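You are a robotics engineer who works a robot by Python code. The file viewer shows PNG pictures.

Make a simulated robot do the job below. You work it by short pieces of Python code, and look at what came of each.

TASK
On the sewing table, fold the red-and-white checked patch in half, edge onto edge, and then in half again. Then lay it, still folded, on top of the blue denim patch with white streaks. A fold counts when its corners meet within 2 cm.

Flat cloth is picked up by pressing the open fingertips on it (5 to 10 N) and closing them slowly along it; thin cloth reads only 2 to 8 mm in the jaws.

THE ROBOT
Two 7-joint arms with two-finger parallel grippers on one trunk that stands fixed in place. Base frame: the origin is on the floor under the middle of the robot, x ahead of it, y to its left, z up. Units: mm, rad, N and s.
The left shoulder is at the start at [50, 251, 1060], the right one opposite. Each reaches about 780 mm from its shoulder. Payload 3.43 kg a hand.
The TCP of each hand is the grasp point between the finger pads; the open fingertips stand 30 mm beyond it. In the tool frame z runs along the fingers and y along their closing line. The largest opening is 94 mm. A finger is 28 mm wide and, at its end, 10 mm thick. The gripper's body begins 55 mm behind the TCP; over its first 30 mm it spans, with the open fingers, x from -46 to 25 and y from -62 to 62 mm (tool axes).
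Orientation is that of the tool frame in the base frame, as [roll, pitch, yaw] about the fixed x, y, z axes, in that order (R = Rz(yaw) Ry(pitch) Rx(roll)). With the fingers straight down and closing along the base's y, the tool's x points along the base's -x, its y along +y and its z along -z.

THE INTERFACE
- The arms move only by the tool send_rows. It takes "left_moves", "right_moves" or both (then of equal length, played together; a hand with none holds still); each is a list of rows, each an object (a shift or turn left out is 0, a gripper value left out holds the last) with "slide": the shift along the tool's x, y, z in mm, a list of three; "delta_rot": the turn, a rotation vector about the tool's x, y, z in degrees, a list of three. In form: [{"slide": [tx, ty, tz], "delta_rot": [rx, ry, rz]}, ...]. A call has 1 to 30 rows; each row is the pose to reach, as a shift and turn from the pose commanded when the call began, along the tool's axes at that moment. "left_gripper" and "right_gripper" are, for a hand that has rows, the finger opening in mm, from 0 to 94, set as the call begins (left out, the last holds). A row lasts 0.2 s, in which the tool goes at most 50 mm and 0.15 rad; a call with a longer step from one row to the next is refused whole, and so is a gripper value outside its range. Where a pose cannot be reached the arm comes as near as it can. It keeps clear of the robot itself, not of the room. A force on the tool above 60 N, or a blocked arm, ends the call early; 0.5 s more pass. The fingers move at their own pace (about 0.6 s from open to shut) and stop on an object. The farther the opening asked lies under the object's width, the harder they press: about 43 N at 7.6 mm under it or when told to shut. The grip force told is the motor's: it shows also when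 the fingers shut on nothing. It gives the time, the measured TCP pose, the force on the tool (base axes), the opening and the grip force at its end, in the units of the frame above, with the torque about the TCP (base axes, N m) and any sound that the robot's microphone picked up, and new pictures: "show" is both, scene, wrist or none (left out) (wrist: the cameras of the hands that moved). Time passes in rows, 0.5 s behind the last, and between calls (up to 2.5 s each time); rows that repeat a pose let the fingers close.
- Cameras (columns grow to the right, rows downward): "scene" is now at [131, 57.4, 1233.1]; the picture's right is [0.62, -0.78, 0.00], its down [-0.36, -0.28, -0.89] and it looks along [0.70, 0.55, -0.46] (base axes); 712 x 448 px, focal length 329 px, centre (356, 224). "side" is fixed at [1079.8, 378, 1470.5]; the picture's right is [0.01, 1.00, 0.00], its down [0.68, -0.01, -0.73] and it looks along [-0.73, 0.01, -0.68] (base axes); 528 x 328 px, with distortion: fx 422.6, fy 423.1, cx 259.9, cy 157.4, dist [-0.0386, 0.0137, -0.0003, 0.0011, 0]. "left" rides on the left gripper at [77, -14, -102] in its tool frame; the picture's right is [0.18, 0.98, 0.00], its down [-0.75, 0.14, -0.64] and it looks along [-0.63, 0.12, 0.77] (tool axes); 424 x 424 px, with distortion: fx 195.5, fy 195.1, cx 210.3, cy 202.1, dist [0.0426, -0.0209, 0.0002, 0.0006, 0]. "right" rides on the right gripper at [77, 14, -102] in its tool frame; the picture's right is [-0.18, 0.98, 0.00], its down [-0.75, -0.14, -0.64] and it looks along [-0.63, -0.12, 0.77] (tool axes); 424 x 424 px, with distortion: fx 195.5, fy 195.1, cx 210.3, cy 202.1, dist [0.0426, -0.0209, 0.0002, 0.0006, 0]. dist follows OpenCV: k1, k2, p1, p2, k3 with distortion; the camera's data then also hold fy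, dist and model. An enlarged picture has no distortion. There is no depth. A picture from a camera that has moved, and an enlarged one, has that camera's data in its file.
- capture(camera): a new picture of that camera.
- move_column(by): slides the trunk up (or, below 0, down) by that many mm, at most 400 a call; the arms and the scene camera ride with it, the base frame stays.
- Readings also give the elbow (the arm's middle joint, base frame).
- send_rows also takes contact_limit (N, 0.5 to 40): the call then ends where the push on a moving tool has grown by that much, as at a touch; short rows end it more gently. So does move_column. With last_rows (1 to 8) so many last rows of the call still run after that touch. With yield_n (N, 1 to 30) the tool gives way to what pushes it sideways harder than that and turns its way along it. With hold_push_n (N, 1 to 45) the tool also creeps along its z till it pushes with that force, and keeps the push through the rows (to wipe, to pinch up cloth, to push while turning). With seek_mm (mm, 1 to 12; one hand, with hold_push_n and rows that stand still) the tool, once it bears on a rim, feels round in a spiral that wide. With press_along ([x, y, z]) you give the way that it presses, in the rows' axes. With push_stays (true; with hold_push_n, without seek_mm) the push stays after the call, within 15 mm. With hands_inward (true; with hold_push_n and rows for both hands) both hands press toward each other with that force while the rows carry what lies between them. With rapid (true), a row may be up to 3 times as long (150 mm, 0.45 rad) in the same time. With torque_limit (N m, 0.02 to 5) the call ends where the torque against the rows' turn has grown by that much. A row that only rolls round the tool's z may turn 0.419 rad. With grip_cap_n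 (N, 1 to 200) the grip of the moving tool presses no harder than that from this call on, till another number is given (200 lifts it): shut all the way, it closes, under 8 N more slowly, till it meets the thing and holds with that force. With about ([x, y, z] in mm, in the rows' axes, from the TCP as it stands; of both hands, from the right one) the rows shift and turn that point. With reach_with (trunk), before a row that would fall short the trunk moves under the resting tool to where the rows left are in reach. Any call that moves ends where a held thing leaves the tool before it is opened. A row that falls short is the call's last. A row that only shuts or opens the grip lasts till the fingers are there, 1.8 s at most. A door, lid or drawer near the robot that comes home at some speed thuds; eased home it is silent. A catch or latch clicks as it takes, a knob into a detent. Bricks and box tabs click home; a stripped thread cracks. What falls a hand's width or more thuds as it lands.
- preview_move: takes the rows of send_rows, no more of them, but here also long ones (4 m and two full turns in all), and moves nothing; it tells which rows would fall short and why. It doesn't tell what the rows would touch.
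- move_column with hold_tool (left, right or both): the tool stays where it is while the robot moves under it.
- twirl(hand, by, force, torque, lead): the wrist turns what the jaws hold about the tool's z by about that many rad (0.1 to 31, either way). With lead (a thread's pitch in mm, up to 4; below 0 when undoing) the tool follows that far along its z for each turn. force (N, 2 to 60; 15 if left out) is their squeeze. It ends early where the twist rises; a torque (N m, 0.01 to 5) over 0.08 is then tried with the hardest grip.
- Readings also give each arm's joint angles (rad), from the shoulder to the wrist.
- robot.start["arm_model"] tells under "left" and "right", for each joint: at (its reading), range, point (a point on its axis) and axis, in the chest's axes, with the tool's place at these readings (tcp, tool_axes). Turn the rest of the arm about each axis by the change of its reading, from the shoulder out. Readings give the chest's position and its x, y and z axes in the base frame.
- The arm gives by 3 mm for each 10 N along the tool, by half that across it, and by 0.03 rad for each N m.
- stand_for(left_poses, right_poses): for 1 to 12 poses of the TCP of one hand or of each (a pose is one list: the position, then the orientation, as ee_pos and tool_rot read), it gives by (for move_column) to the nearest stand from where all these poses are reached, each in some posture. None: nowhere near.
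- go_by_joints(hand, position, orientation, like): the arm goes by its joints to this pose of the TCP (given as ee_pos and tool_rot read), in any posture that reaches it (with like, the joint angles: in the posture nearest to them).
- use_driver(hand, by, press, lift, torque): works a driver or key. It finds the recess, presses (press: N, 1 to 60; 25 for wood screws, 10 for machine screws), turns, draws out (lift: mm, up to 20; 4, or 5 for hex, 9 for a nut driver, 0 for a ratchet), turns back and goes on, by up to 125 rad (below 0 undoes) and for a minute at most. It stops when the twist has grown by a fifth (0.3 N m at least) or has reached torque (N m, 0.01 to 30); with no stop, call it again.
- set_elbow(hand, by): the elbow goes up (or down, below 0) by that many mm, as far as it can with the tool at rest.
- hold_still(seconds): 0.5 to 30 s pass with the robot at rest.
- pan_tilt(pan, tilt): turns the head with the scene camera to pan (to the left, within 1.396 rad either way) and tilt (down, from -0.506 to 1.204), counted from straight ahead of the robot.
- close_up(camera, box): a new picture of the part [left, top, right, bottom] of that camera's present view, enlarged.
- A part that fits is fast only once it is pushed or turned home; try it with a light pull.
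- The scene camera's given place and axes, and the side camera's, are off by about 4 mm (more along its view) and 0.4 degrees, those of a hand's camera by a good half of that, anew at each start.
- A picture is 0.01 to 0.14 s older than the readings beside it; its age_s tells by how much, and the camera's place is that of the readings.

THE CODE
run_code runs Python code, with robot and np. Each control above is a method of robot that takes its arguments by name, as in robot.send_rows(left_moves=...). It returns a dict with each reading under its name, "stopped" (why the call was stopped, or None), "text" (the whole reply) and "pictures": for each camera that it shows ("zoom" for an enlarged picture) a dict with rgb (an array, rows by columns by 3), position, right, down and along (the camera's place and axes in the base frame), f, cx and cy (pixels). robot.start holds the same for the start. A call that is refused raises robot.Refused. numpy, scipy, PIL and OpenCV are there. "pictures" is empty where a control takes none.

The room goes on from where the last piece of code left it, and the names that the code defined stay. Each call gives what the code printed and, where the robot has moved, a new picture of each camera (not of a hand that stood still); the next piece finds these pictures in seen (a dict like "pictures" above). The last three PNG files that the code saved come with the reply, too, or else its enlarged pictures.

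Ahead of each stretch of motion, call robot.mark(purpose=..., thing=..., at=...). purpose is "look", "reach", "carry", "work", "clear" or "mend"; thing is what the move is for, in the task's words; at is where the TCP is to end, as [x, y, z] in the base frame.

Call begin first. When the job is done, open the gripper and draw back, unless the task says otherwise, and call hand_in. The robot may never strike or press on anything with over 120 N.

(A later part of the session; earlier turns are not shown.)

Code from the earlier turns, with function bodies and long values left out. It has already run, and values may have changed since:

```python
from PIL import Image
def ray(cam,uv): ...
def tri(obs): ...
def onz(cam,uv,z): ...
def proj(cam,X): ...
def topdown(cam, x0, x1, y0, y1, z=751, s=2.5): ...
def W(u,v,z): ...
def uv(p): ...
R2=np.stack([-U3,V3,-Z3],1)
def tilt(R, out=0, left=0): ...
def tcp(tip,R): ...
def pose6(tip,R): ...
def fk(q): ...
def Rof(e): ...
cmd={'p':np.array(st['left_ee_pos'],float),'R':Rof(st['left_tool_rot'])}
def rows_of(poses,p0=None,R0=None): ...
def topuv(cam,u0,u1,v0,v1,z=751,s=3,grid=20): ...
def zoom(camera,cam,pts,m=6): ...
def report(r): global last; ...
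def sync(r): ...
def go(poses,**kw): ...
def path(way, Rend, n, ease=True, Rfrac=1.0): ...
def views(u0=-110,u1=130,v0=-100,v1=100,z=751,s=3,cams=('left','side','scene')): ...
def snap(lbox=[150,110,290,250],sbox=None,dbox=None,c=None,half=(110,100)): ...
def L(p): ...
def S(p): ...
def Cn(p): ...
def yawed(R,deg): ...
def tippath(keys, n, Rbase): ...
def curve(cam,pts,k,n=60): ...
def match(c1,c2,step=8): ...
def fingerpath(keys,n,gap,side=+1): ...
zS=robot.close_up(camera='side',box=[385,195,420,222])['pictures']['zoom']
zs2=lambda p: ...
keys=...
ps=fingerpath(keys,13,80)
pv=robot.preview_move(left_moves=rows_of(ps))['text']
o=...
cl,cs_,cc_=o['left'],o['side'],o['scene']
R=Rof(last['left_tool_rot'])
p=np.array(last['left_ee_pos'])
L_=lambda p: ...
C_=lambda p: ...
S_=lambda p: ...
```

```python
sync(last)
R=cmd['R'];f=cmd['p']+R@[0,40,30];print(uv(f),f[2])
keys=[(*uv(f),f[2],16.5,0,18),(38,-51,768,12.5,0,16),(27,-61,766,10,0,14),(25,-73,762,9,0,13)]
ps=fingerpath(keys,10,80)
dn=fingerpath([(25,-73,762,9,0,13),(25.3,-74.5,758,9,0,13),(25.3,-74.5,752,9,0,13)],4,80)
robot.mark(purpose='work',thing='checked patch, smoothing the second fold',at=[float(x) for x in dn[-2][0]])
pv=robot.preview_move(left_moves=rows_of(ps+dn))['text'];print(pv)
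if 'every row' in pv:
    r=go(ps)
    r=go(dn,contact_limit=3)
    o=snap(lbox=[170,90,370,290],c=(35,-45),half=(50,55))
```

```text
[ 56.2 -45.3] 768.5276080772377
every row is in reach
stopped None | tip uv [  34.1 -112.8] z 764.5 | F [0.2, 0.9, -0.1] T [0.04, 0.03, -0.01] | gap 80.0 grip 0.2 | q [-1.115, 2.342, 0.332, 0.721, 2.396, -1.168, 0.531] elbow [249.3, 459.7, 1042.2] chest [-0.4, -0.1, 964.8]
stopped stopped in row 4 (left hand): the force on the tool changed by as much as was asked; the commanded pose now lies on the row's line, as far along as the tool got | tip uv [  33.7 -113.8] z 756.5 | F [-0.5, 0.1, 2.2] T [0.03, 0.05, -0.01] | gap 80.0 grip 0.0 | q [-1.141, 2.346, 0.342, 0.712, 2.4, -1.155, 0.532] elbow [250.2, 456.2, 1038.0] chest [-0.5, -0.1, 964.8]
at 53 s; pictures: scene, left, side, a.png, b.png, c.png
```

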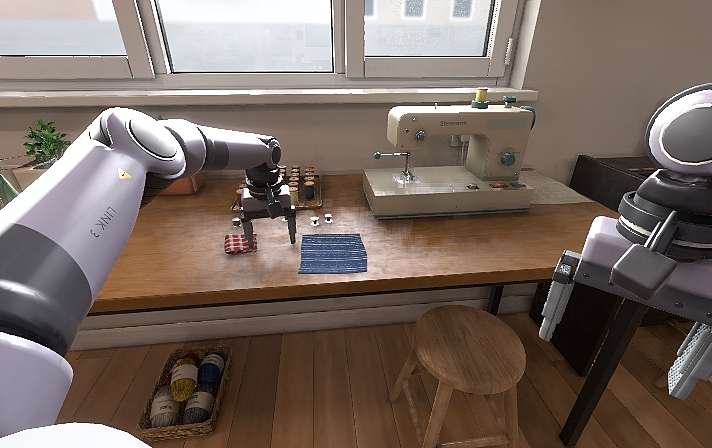

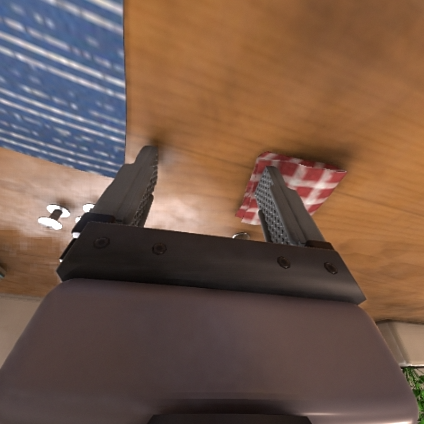

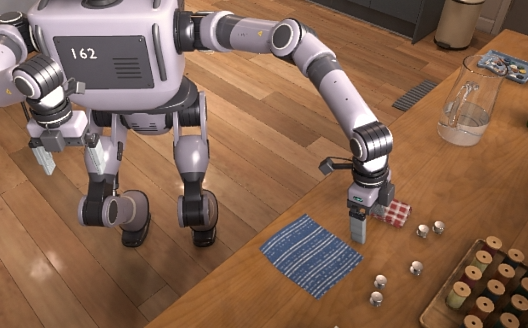

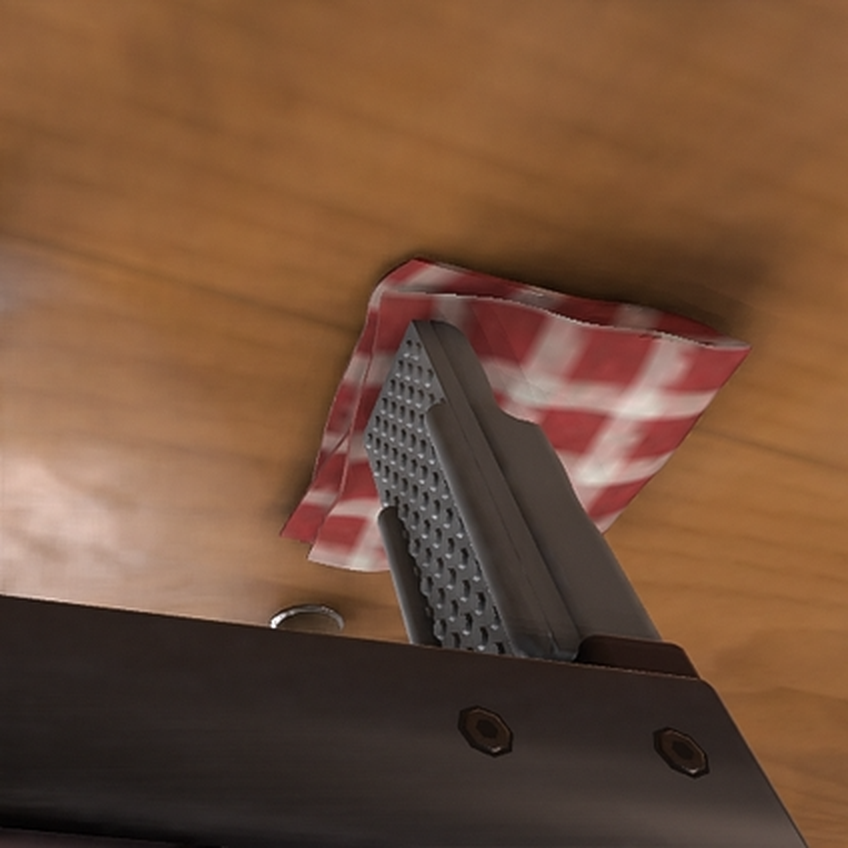

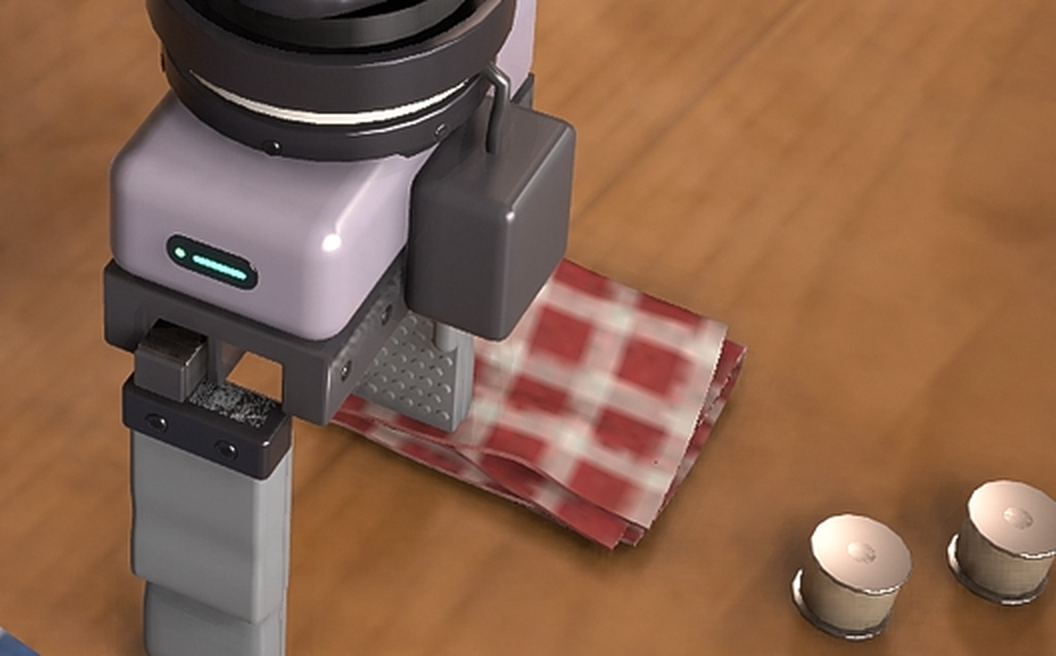

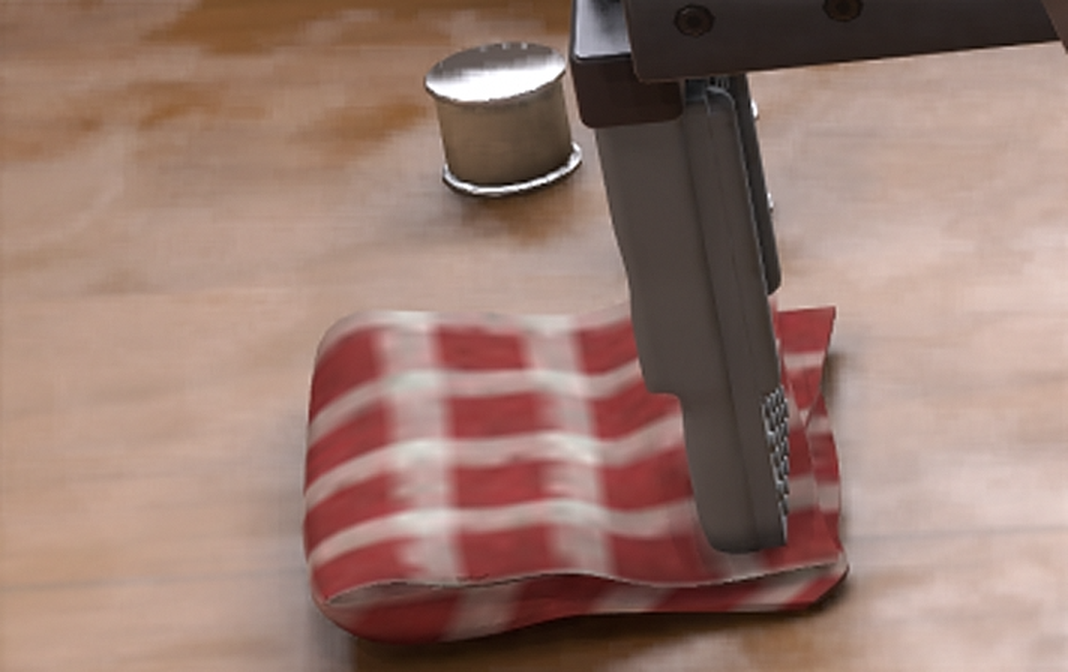

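```python
sync(last)
def Rk(o_,l_,y_): return yawed(tilt(R2,o_,l_),y_)
t=cmd['p']+30*cmd['R'][:,2]
keys=[(*uv(t),t[2],9,0,13),(32,-108,778,9,0,13),(25,-72,790,8,-1.5,13.5),(16,-33,781,7,-3.4,14)]
ps=tippath(keys,10,R2)
Rg3=Rk(7,-3.4,14)
later=[(tcp(W(16,-29,754),Rg3),Rg3),(tcp(W(19,-44,754),Rg3),Rg3),(tcp(W(19,-46,820),Rg3),Rg3),(tcp(W(-12,-265,820),Rk(7,-3.4,3)),Rk(7,-3.4,3)),(tcp(W(-15,-245,756),Rk(7,-3.4,3)),Rk(7,-3.4,3))]
print(robot.preview_move(left_moves=rows_of(ps+later))['text'])
robot.mark(purpose='reach',thing='twice-folded checked patch',at=[float(x) for x in later[0][0]])
# rise first with the jaws still wide, then narrow them on the way over
pv=robot.preview_move(left_moves=rows_of(ps))['text'];print(pv)
if 'every row' in pv:
    r=go(ps[:3]);r=go(ps[3:],left_gripper=40)
    o=snap(lbox=[110,60,310,260],c=(35,-45),half=(50,55))
```

```text
every row is in reach
every row is in reach
stopped None | tip uv [  32.  -103.1] z 781.7 | F [0.7, -0.2, -0.3] T [0.01, 0.01, -0.01] | gap 80.0 grip 0.0 | q [-1.058, 2.316, 0.33, 0.735, 2.379, -1.204, 0.524] elbow [237.9, 467.7, 1051.3] chest [-0.4, -0.0, 964.8]
stopped None | tip uv [ 16.4 -33.7] z 780.0 | F [0.9, 0.0, 0.0] T [0.0, -0.01, 0.03] | gap 40.1 grip 0.0 | q [-0.911, 2.135, 0.286, 0.824, 2.318, -1.208, 0.443] elbow [193.5, 501.9, 1050.8] chest [-0.3, -0.0, 964.8]
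at 56 s; pictures: scene, left, side, a.png, b.png, c.png
```

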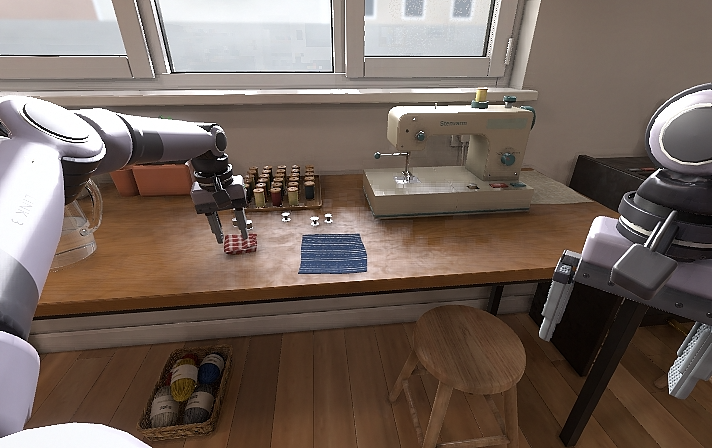

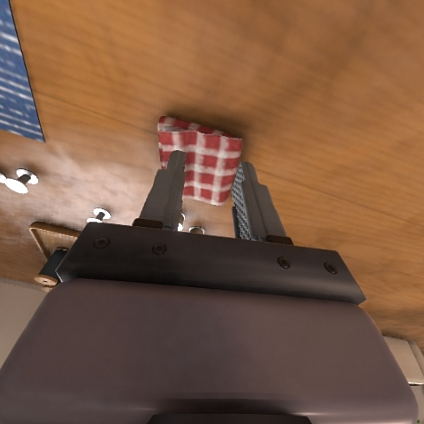

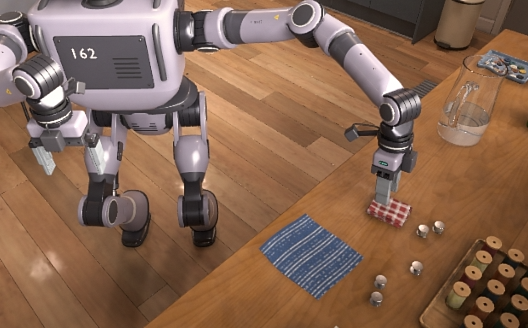

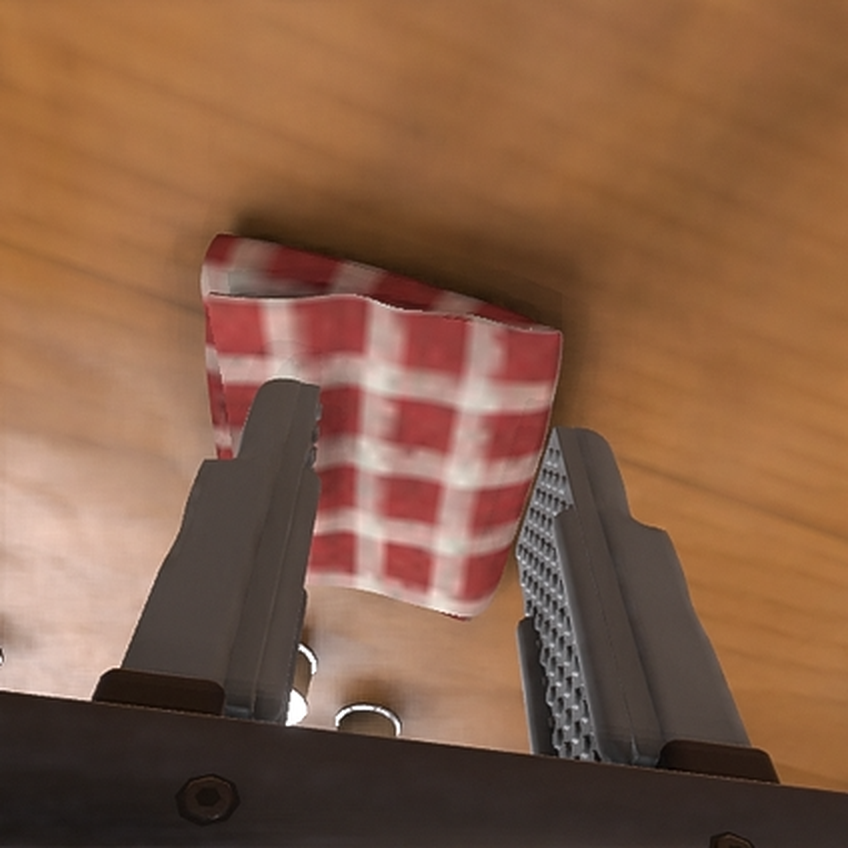

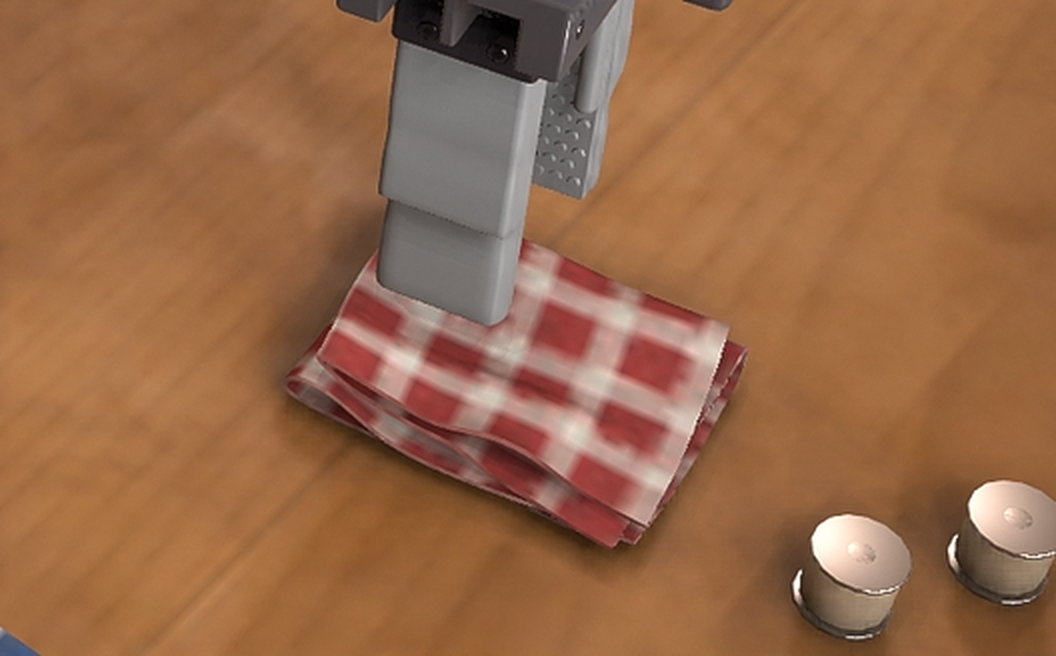

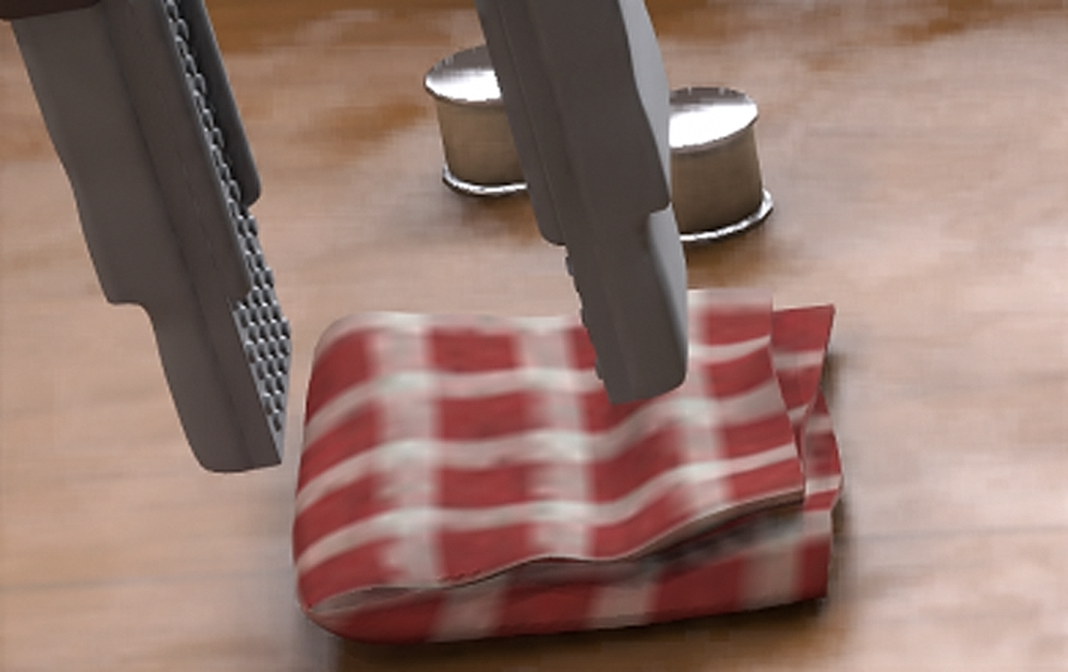

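```python
cl,cs_,cc_=o['left'],o['side'],o['scene']
R=Rof(last['left_tool_rot']);p=np.array(last['left_ee_pos'])
for y_ in (20,-20):
  for x_ in (14,-14):
    X=p+R@[x_,y_,30];print('finger corner',uv(X),X[2].round(1),proj(cl,X)*2,proj(cs_,X)*2,proj(cc_,X)*1.5)
L_=lambda p:L((p[0],p[1]-15.5)); C_=lambda p:Cn((p[0]+22,p[1]-10)); S_=lambda p:S((p[0],p[1]+2))
Q={}
for n,ob in {'D':[C_((773,295)),S_((649,528))],'A':[C_((835,304)),S_((616,548))],'E':[L_((207,293)),C_((803,492)),S_((319,358))],'creaseR':[L_((215,237)),C_((829,597)),S_((286,385))],'bend':[L_((560,331)),C_((307,610))],'farloopL1':[L_((484,610)),S_((729,328))],'farloopL2':[L_((470,618)),S_((746,350))]}.items():
    X,e=tri(ob);Q[n]=X;print(n,uv(X),X[2].round(1),e)
print('B',uv(onz(*S_((636,545)),753)))
for z in (755,757,759):
    print(z,[uv(onz(*L_(q),z)).round(1).tolist() for q in ((561,340),(558,385),(546,440),(533,490),(515,545),(497,588))])
zS=robot.close_up(camera='side',box=[385,208,410,230])['pictures']['zoom']
Image.fromarray(zS['rgb']).resize((1056,656),Image.LANCZOS).save('b.png')
```

```text
finger corner [ -1.9 -17.8] 777.0 [[565.  414.8]] [[469. 159.]] [[296.3 456.2]]
finger corner [ 25.  -10.9] 780.3 [[523.4 543.2]] [[587.4 201.3]] [[306.6 335.6]]
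finger corner [  7.7 -56.5] 779.6 [[335.9 375.2]] [[398.2 257.2]] [[609.  399.2]]
finger corner [ 34.6 -49.6] 782.9 [[318.6 511.9]] [[518.8 302.1]] [[609.9 281.7]]
D [ 82.5 -58.8] 756.4 [0.5, 0.5]
A [ 80.9 -68.2] 755.7 [0.5, 0.5]
E [  9.3 -82.5] 765.5 [0.2, 0.3, 0.2]
creaseR [  4.7 -85.1] 752.8 [0.7, 1.2, 0.9]
bend [-10.2 -22.5] 759.9 [0.7, 0.7]
farloopL1 [61.  -1.1] 759.7 [1.0, 1.0]
farloopL2 [66.7 -2.1] 758.0 [0.9, 0.9]
B [ 82.3 -61.4]
755 [[-6.5, -20.6], [1.9, -16.2], [13.9, -11.9], [26.3, -7.8], [41.9, -3.6], [56.1, -0.8]]
757 [[-7.4, -21.2], [0.9, -16.9], [12.7, -12.6], [25.0, -8.6], [40.4, -4.4], [54.4, -1.6]]
759 [[-8.2, -21.8], [-0.1, -17.5], [11.6, -13.3], [23.7, -9.4], [38.9, -5.3], [52.7, -2.5]]
at 56 s; pictures: b.png
```

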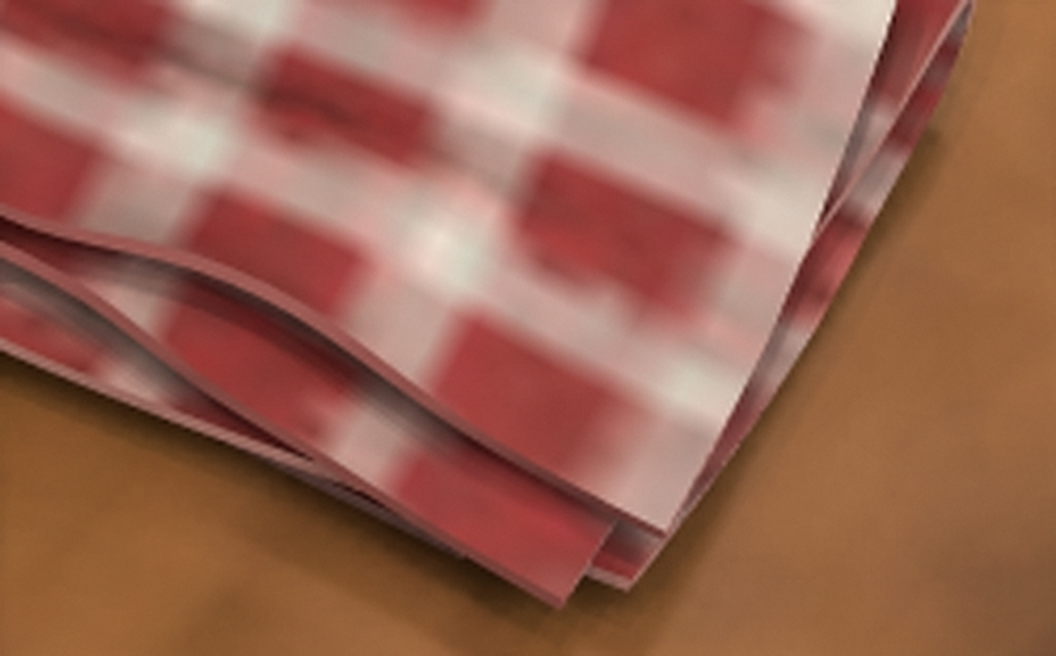

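```python
sync(last)
Rg3=Rk(7,-3.4,17)
ps=[(tcp(W(16,-29.5,773),Rk(7,-3.4,15.5)),Rk(7,-3.4,15.5))]+[(tcp(W(16,-26.5,z),Rg3),Rg3) for z in (767,762,758,755,752,749)]
r=go(ps,contact_limit=3)
r=go([(cmd['p'],cmd['R'])]*4,hold_push_n=7,push_stays=True)
o=snap(lbox=[110,60,310,260],c=(35,-45),half=(50,55))
```

```text
stopped stopped in row 7 (left hand): the force on the tool changed by as much as was asked; the commanded pose now lies on the row's line, as far along as the tool got | tip uv [ 16.2 -26.5] z 753.9 | F [0.0, 0.5, 1.3] T [0.0, 0.01, 0.03] | gap 40.1 grip 0.1 | q [-0.96, 2.114, 0.286, 0.84, 2.314, -1.143, 0.49] elbow [191.0, 502.8, 1040.9] chest [-0.4, -0.1, 964.8]
stopped None | tip uv [ 16.4 -26.7] z 753.4 | F [-2.3, -1.0, 7.9] T [-0.09, 0.17, 0.06] | gap 39.7 grip 0.1 | q [-0.976, 2.117, 0.293, 0.827, 2.32, -1.147, 0.485] elbow [195.2, 501.3, 1038.0] chest [-0.9, -0.6, 964.9]
at 59 s; pictures: scene, left, side, a.png, b.png, c.png
```

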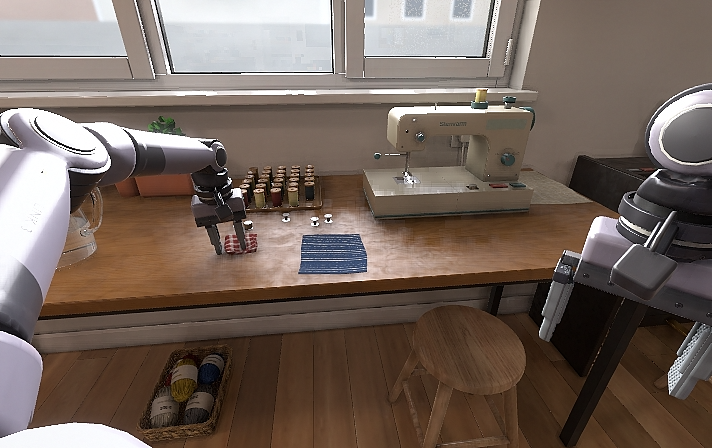

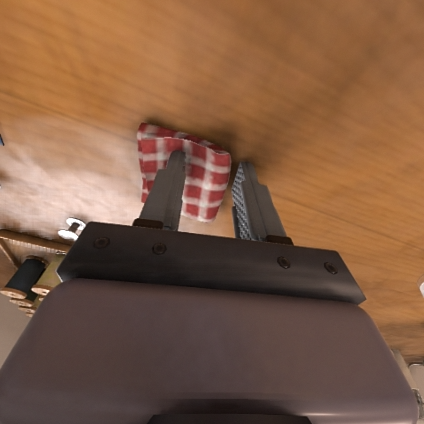

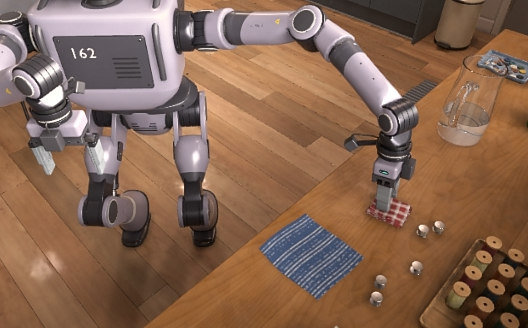

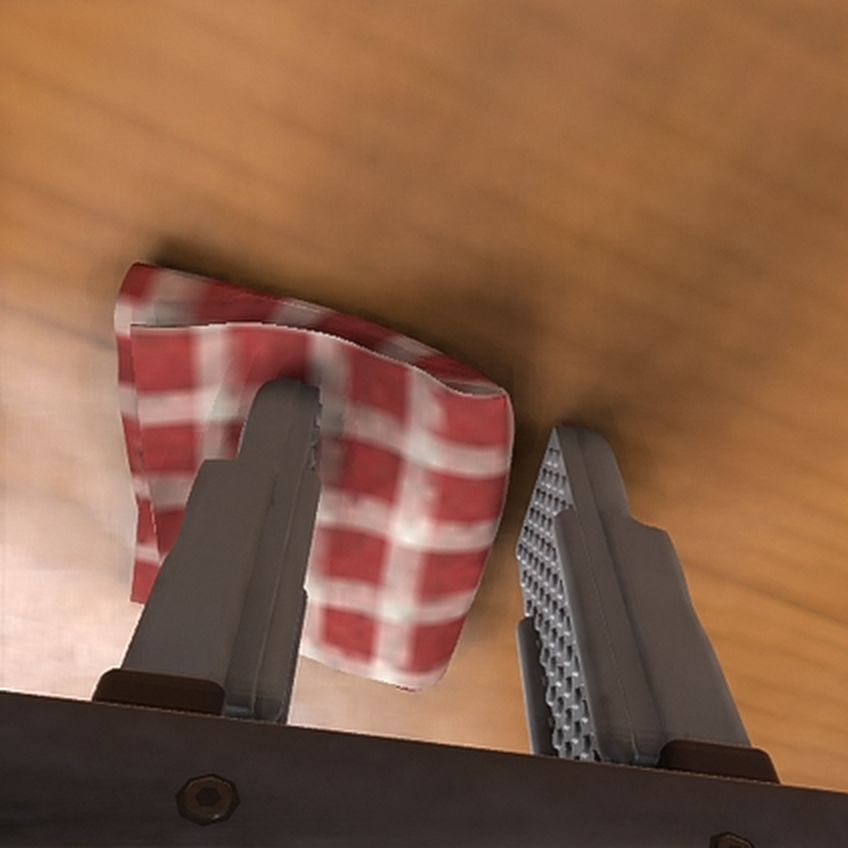

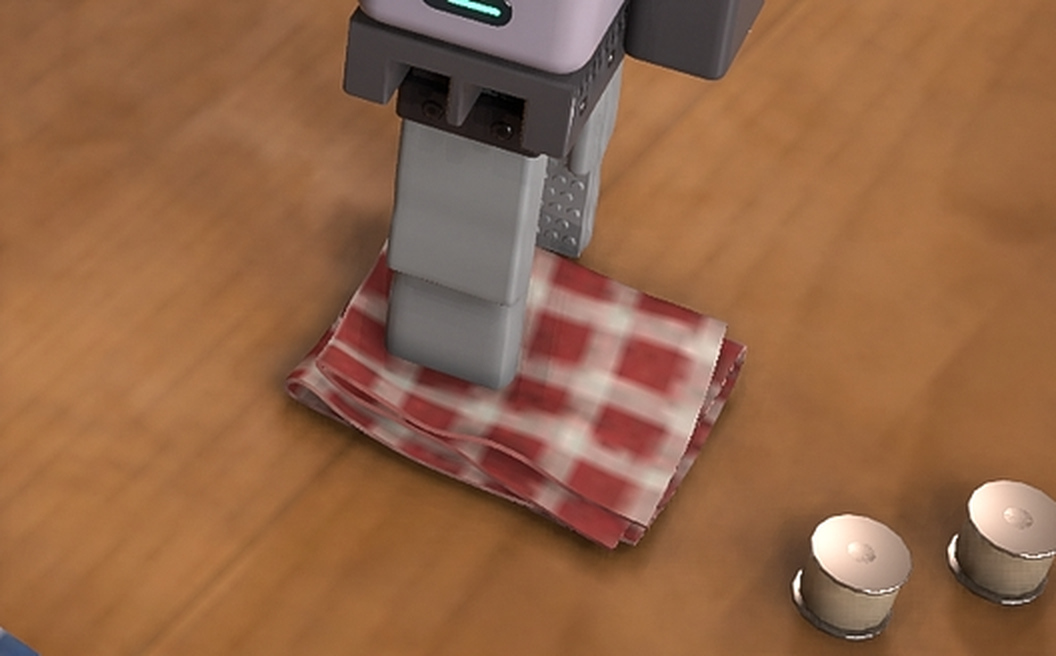

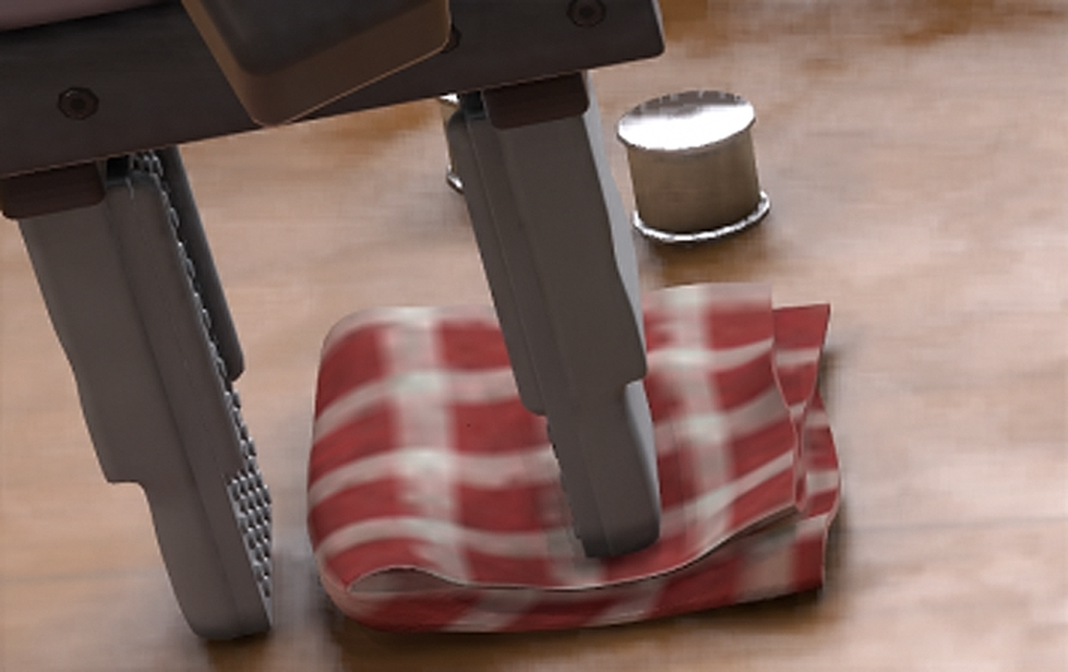

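```python
for g in (30,20):
    r=robot.send_rows(left_moves=[{'slide':[0,-5,0]}]*2,hold_push_n=7,push_stays=True,left_gripper=g,grip_cap_n=25);sync(r);report(r)
o=snap(lbox=[110,60,310,260],c=(35,-45),half=(50,55))
```

```text
stopped None | tip uv [ 17.7 -31.6] z 754.4 | F [-0.8, 0.5, 6.1] T [-0.1, -0.06, -0.01] | gap 29.0 grip 0.0 | q [-0.986, 2.126, 0.302, 0.82, 2.327, -1.147, 0.49] elbow [195.9, 501.9, 1039.7] chest [-0.7, -0.4, 964.8]
stopped None | tip uv [ 20.6 -34.9] z 753.1 | F [-1.6, 1.0, 6.8] T [-0.06, 0.04, 0.02] | gap 19.0 grip 0.0 | q [-0.995, 2.133, 0.309, 0.815, 2.33, -1.143, 0.492] elbow [196.7, 503.6, 1037.2] chest [-0.9, -0.5, 964.8]
at 61 s; pictures: scene, left, side, a.png, b.png, c.png
```

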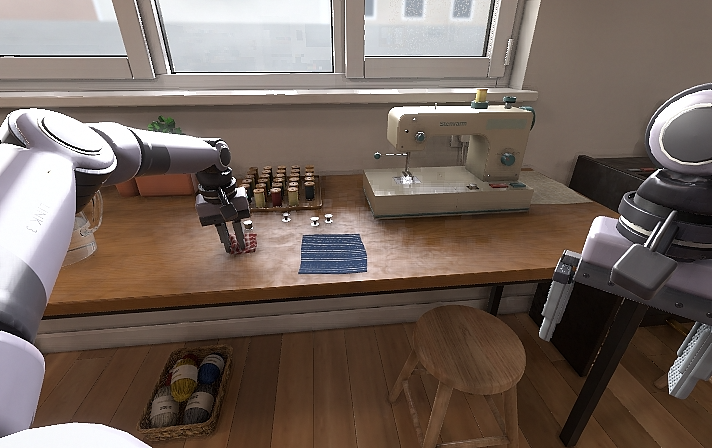

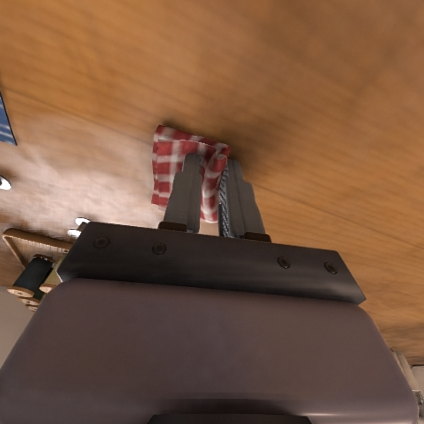

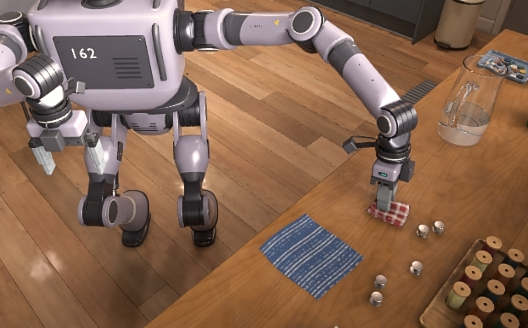

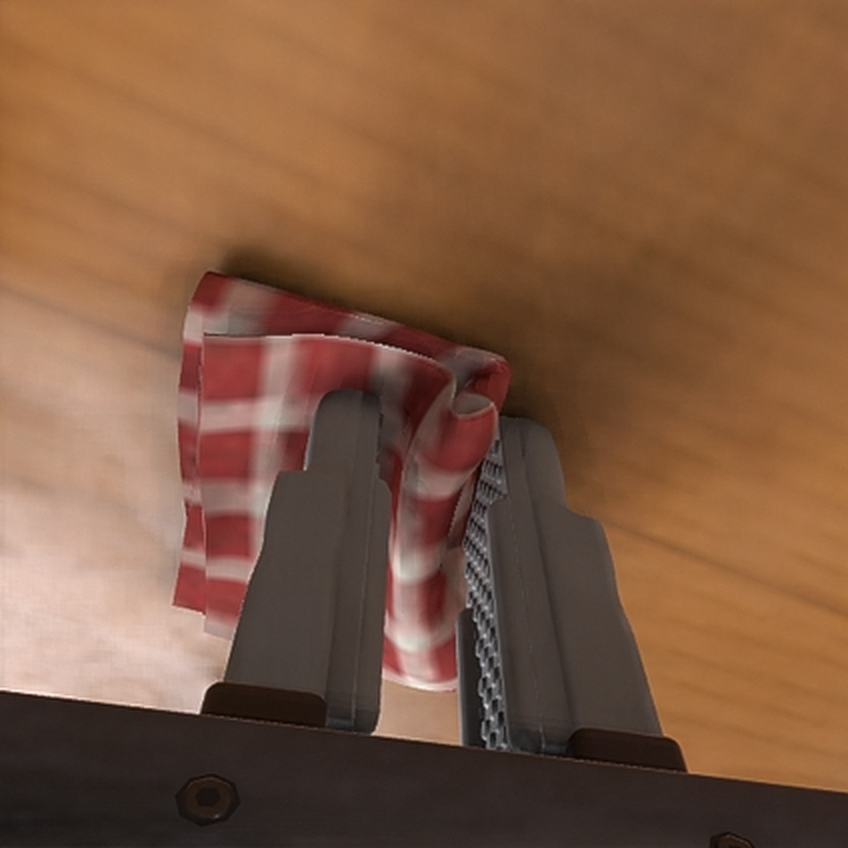

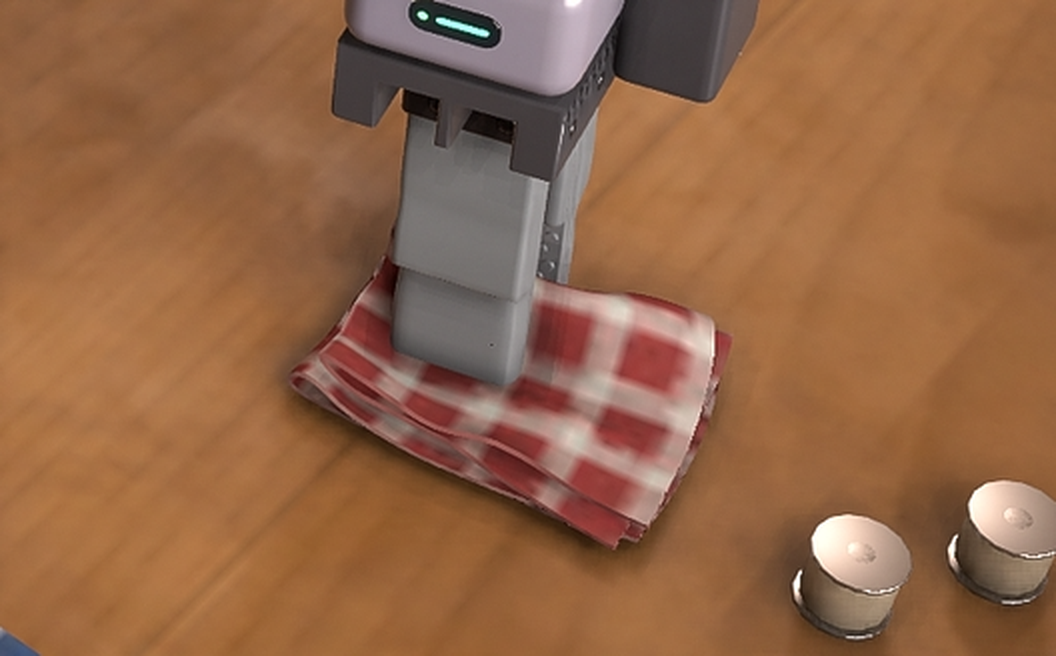

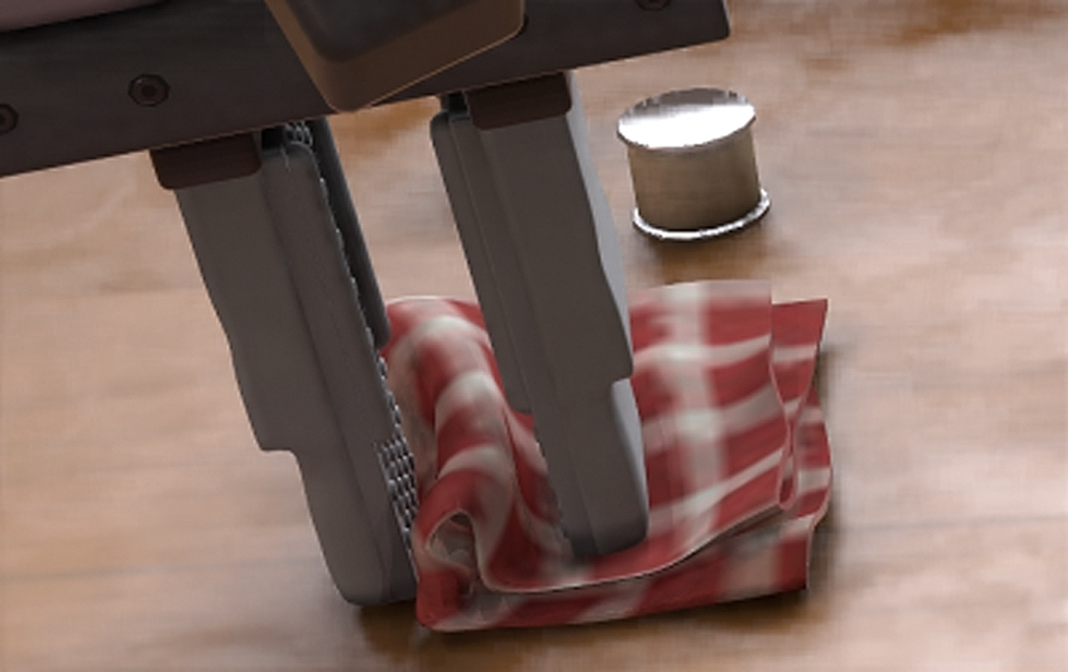

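```python
r=robot.send_rows(left_moves=[{'slide':[0,-4,0]}]+[{'slide':[0,-6,0]}]*4,hold_push_n=7,left_gripper=0,grip_cap_n=20);sync(r);report(r)
o=snap(lbox=[140,90,290,240],c=(35,-45),half=(50,55))
```

```text
stopped None | tip uv [ 21.5 -40.7] z 754.5 | F [-0.8, 1.7, 6.0] T [-0.04, 0.04, -0.02] | gap 3.5 grip 35.7 | q [-1.023, 2.152, 0.325, 0.787, 2.346, -1.159, 0.49] elbow [202.2, 495.7, 1039.0] chest [-0.6, -0.4, 964.7]
at 62 s; pictures: scene, left, side, a.png, b.png, c.png
```

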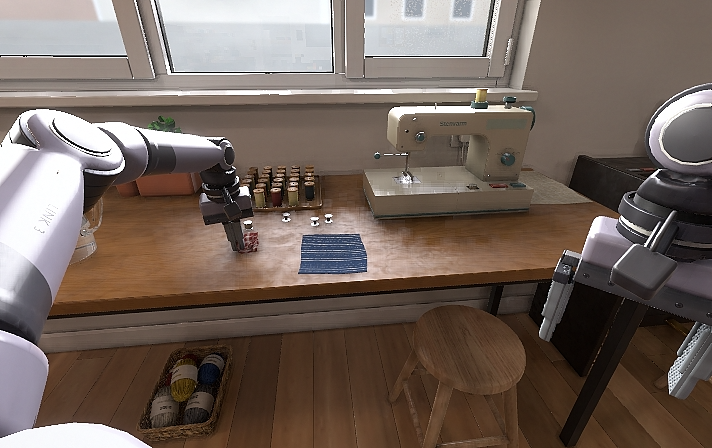

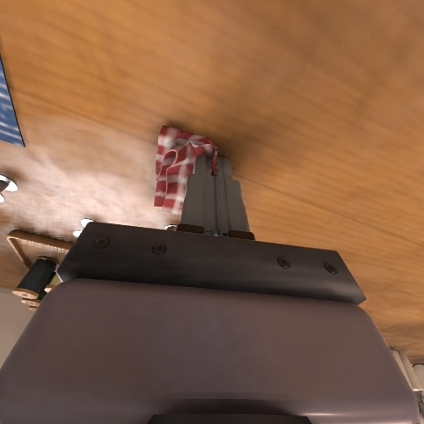

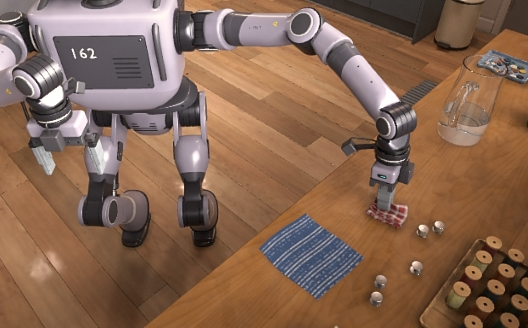

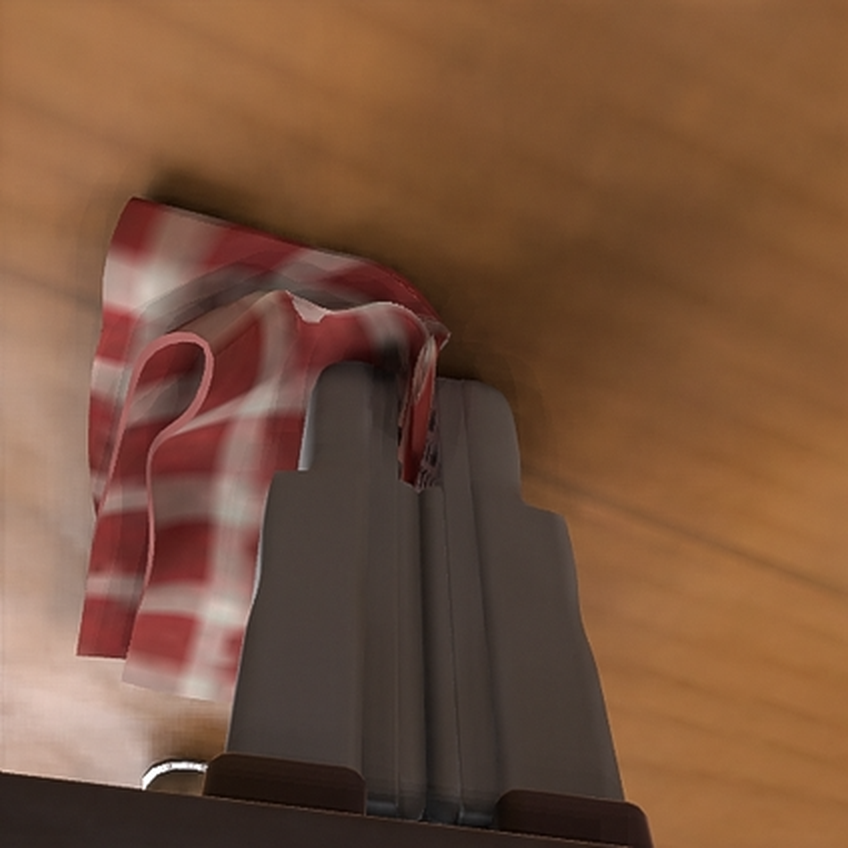

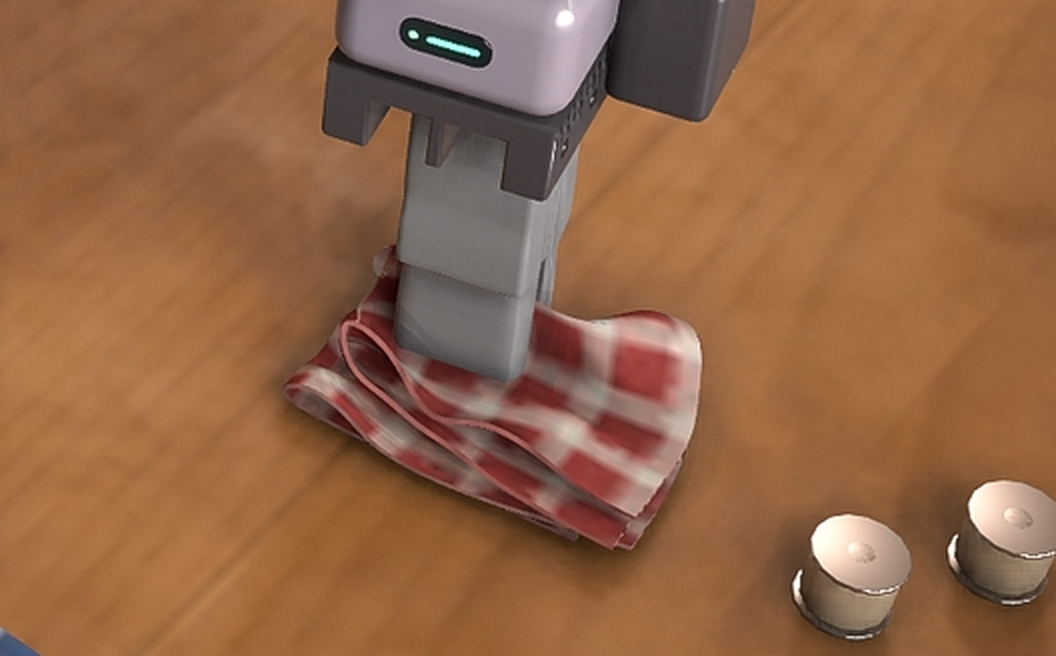

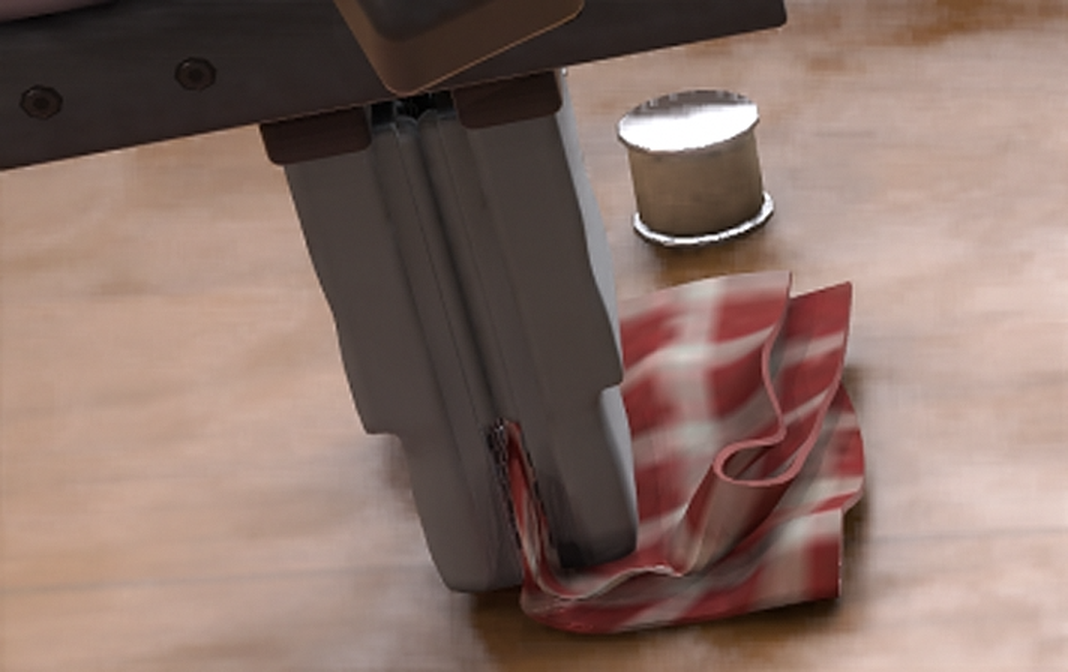

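```python
robot.mark(purpose='carry',thing='twice-folded checked patch onto the denim patch',at=[float(x) for x in tcp(W(-12,-232,765),Rk(7,-35,3))])
cmd['p']=cmd['p']+2.1*cmd['R'][:,2]
ps=tippath([(21.5,-40.7,753,7,-3.4,17),(22,-44,772,7,-3.4,17),(23,-54,797,7,-3.4,16),(21,-72,822,7,-3.4,14)],10,R2)
pv=robot.preview_move(left_moves=rows_of(ps))['text'];print(pv)
if 'every row' in pv:
    r=go(ps)
def snap2(center,half=55,lbox=[130,70,310,250]):
    pts=[np.array(center)+[a,b,c] for a in (-half,half) for b in (-half,half) for c in (-half*.6,half*.6)]
    out={}
    for n in ('side','scene'):
        cam=robot.capture(camera=n)['pictures'][n];out[n]=zoom(n,cam,pts,0)
    out['left']=robot.close_up(camera='left',box=lbox)['pictures']['zoom']
    Image.fromarray(out['left']['rgb']).resize((848,848),Image.LANCZOS).save('a.png')
    Image.fromarray(out['side']['rgb']).resize((1056,656),Image.LANCZOS).save('b.png')
    Image.fromarray(out['scene']['rgb']).resize((1068,672),Image.LANCZOS).save('c.png')
    return out
o=snap2(W(40,-75,795))
```

```text
every row is in reach
stopped None | tip uv [ 21.5 -72.9] z 820.5 | F [0.1, 0.9, 0.3] T [0.01, 0.0, 0.04] | gap 3.4 grip 22.3 | q [-0.915, 2.227, 0.342, 0.764, 2.321, -1.299, 0.492] elbow [211.4, 482.2, 1063.3] chest [-0.4, -0.0, 964.8]
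at 64 s; pictures: scene, left, side, a.png, b.png, c.png
```

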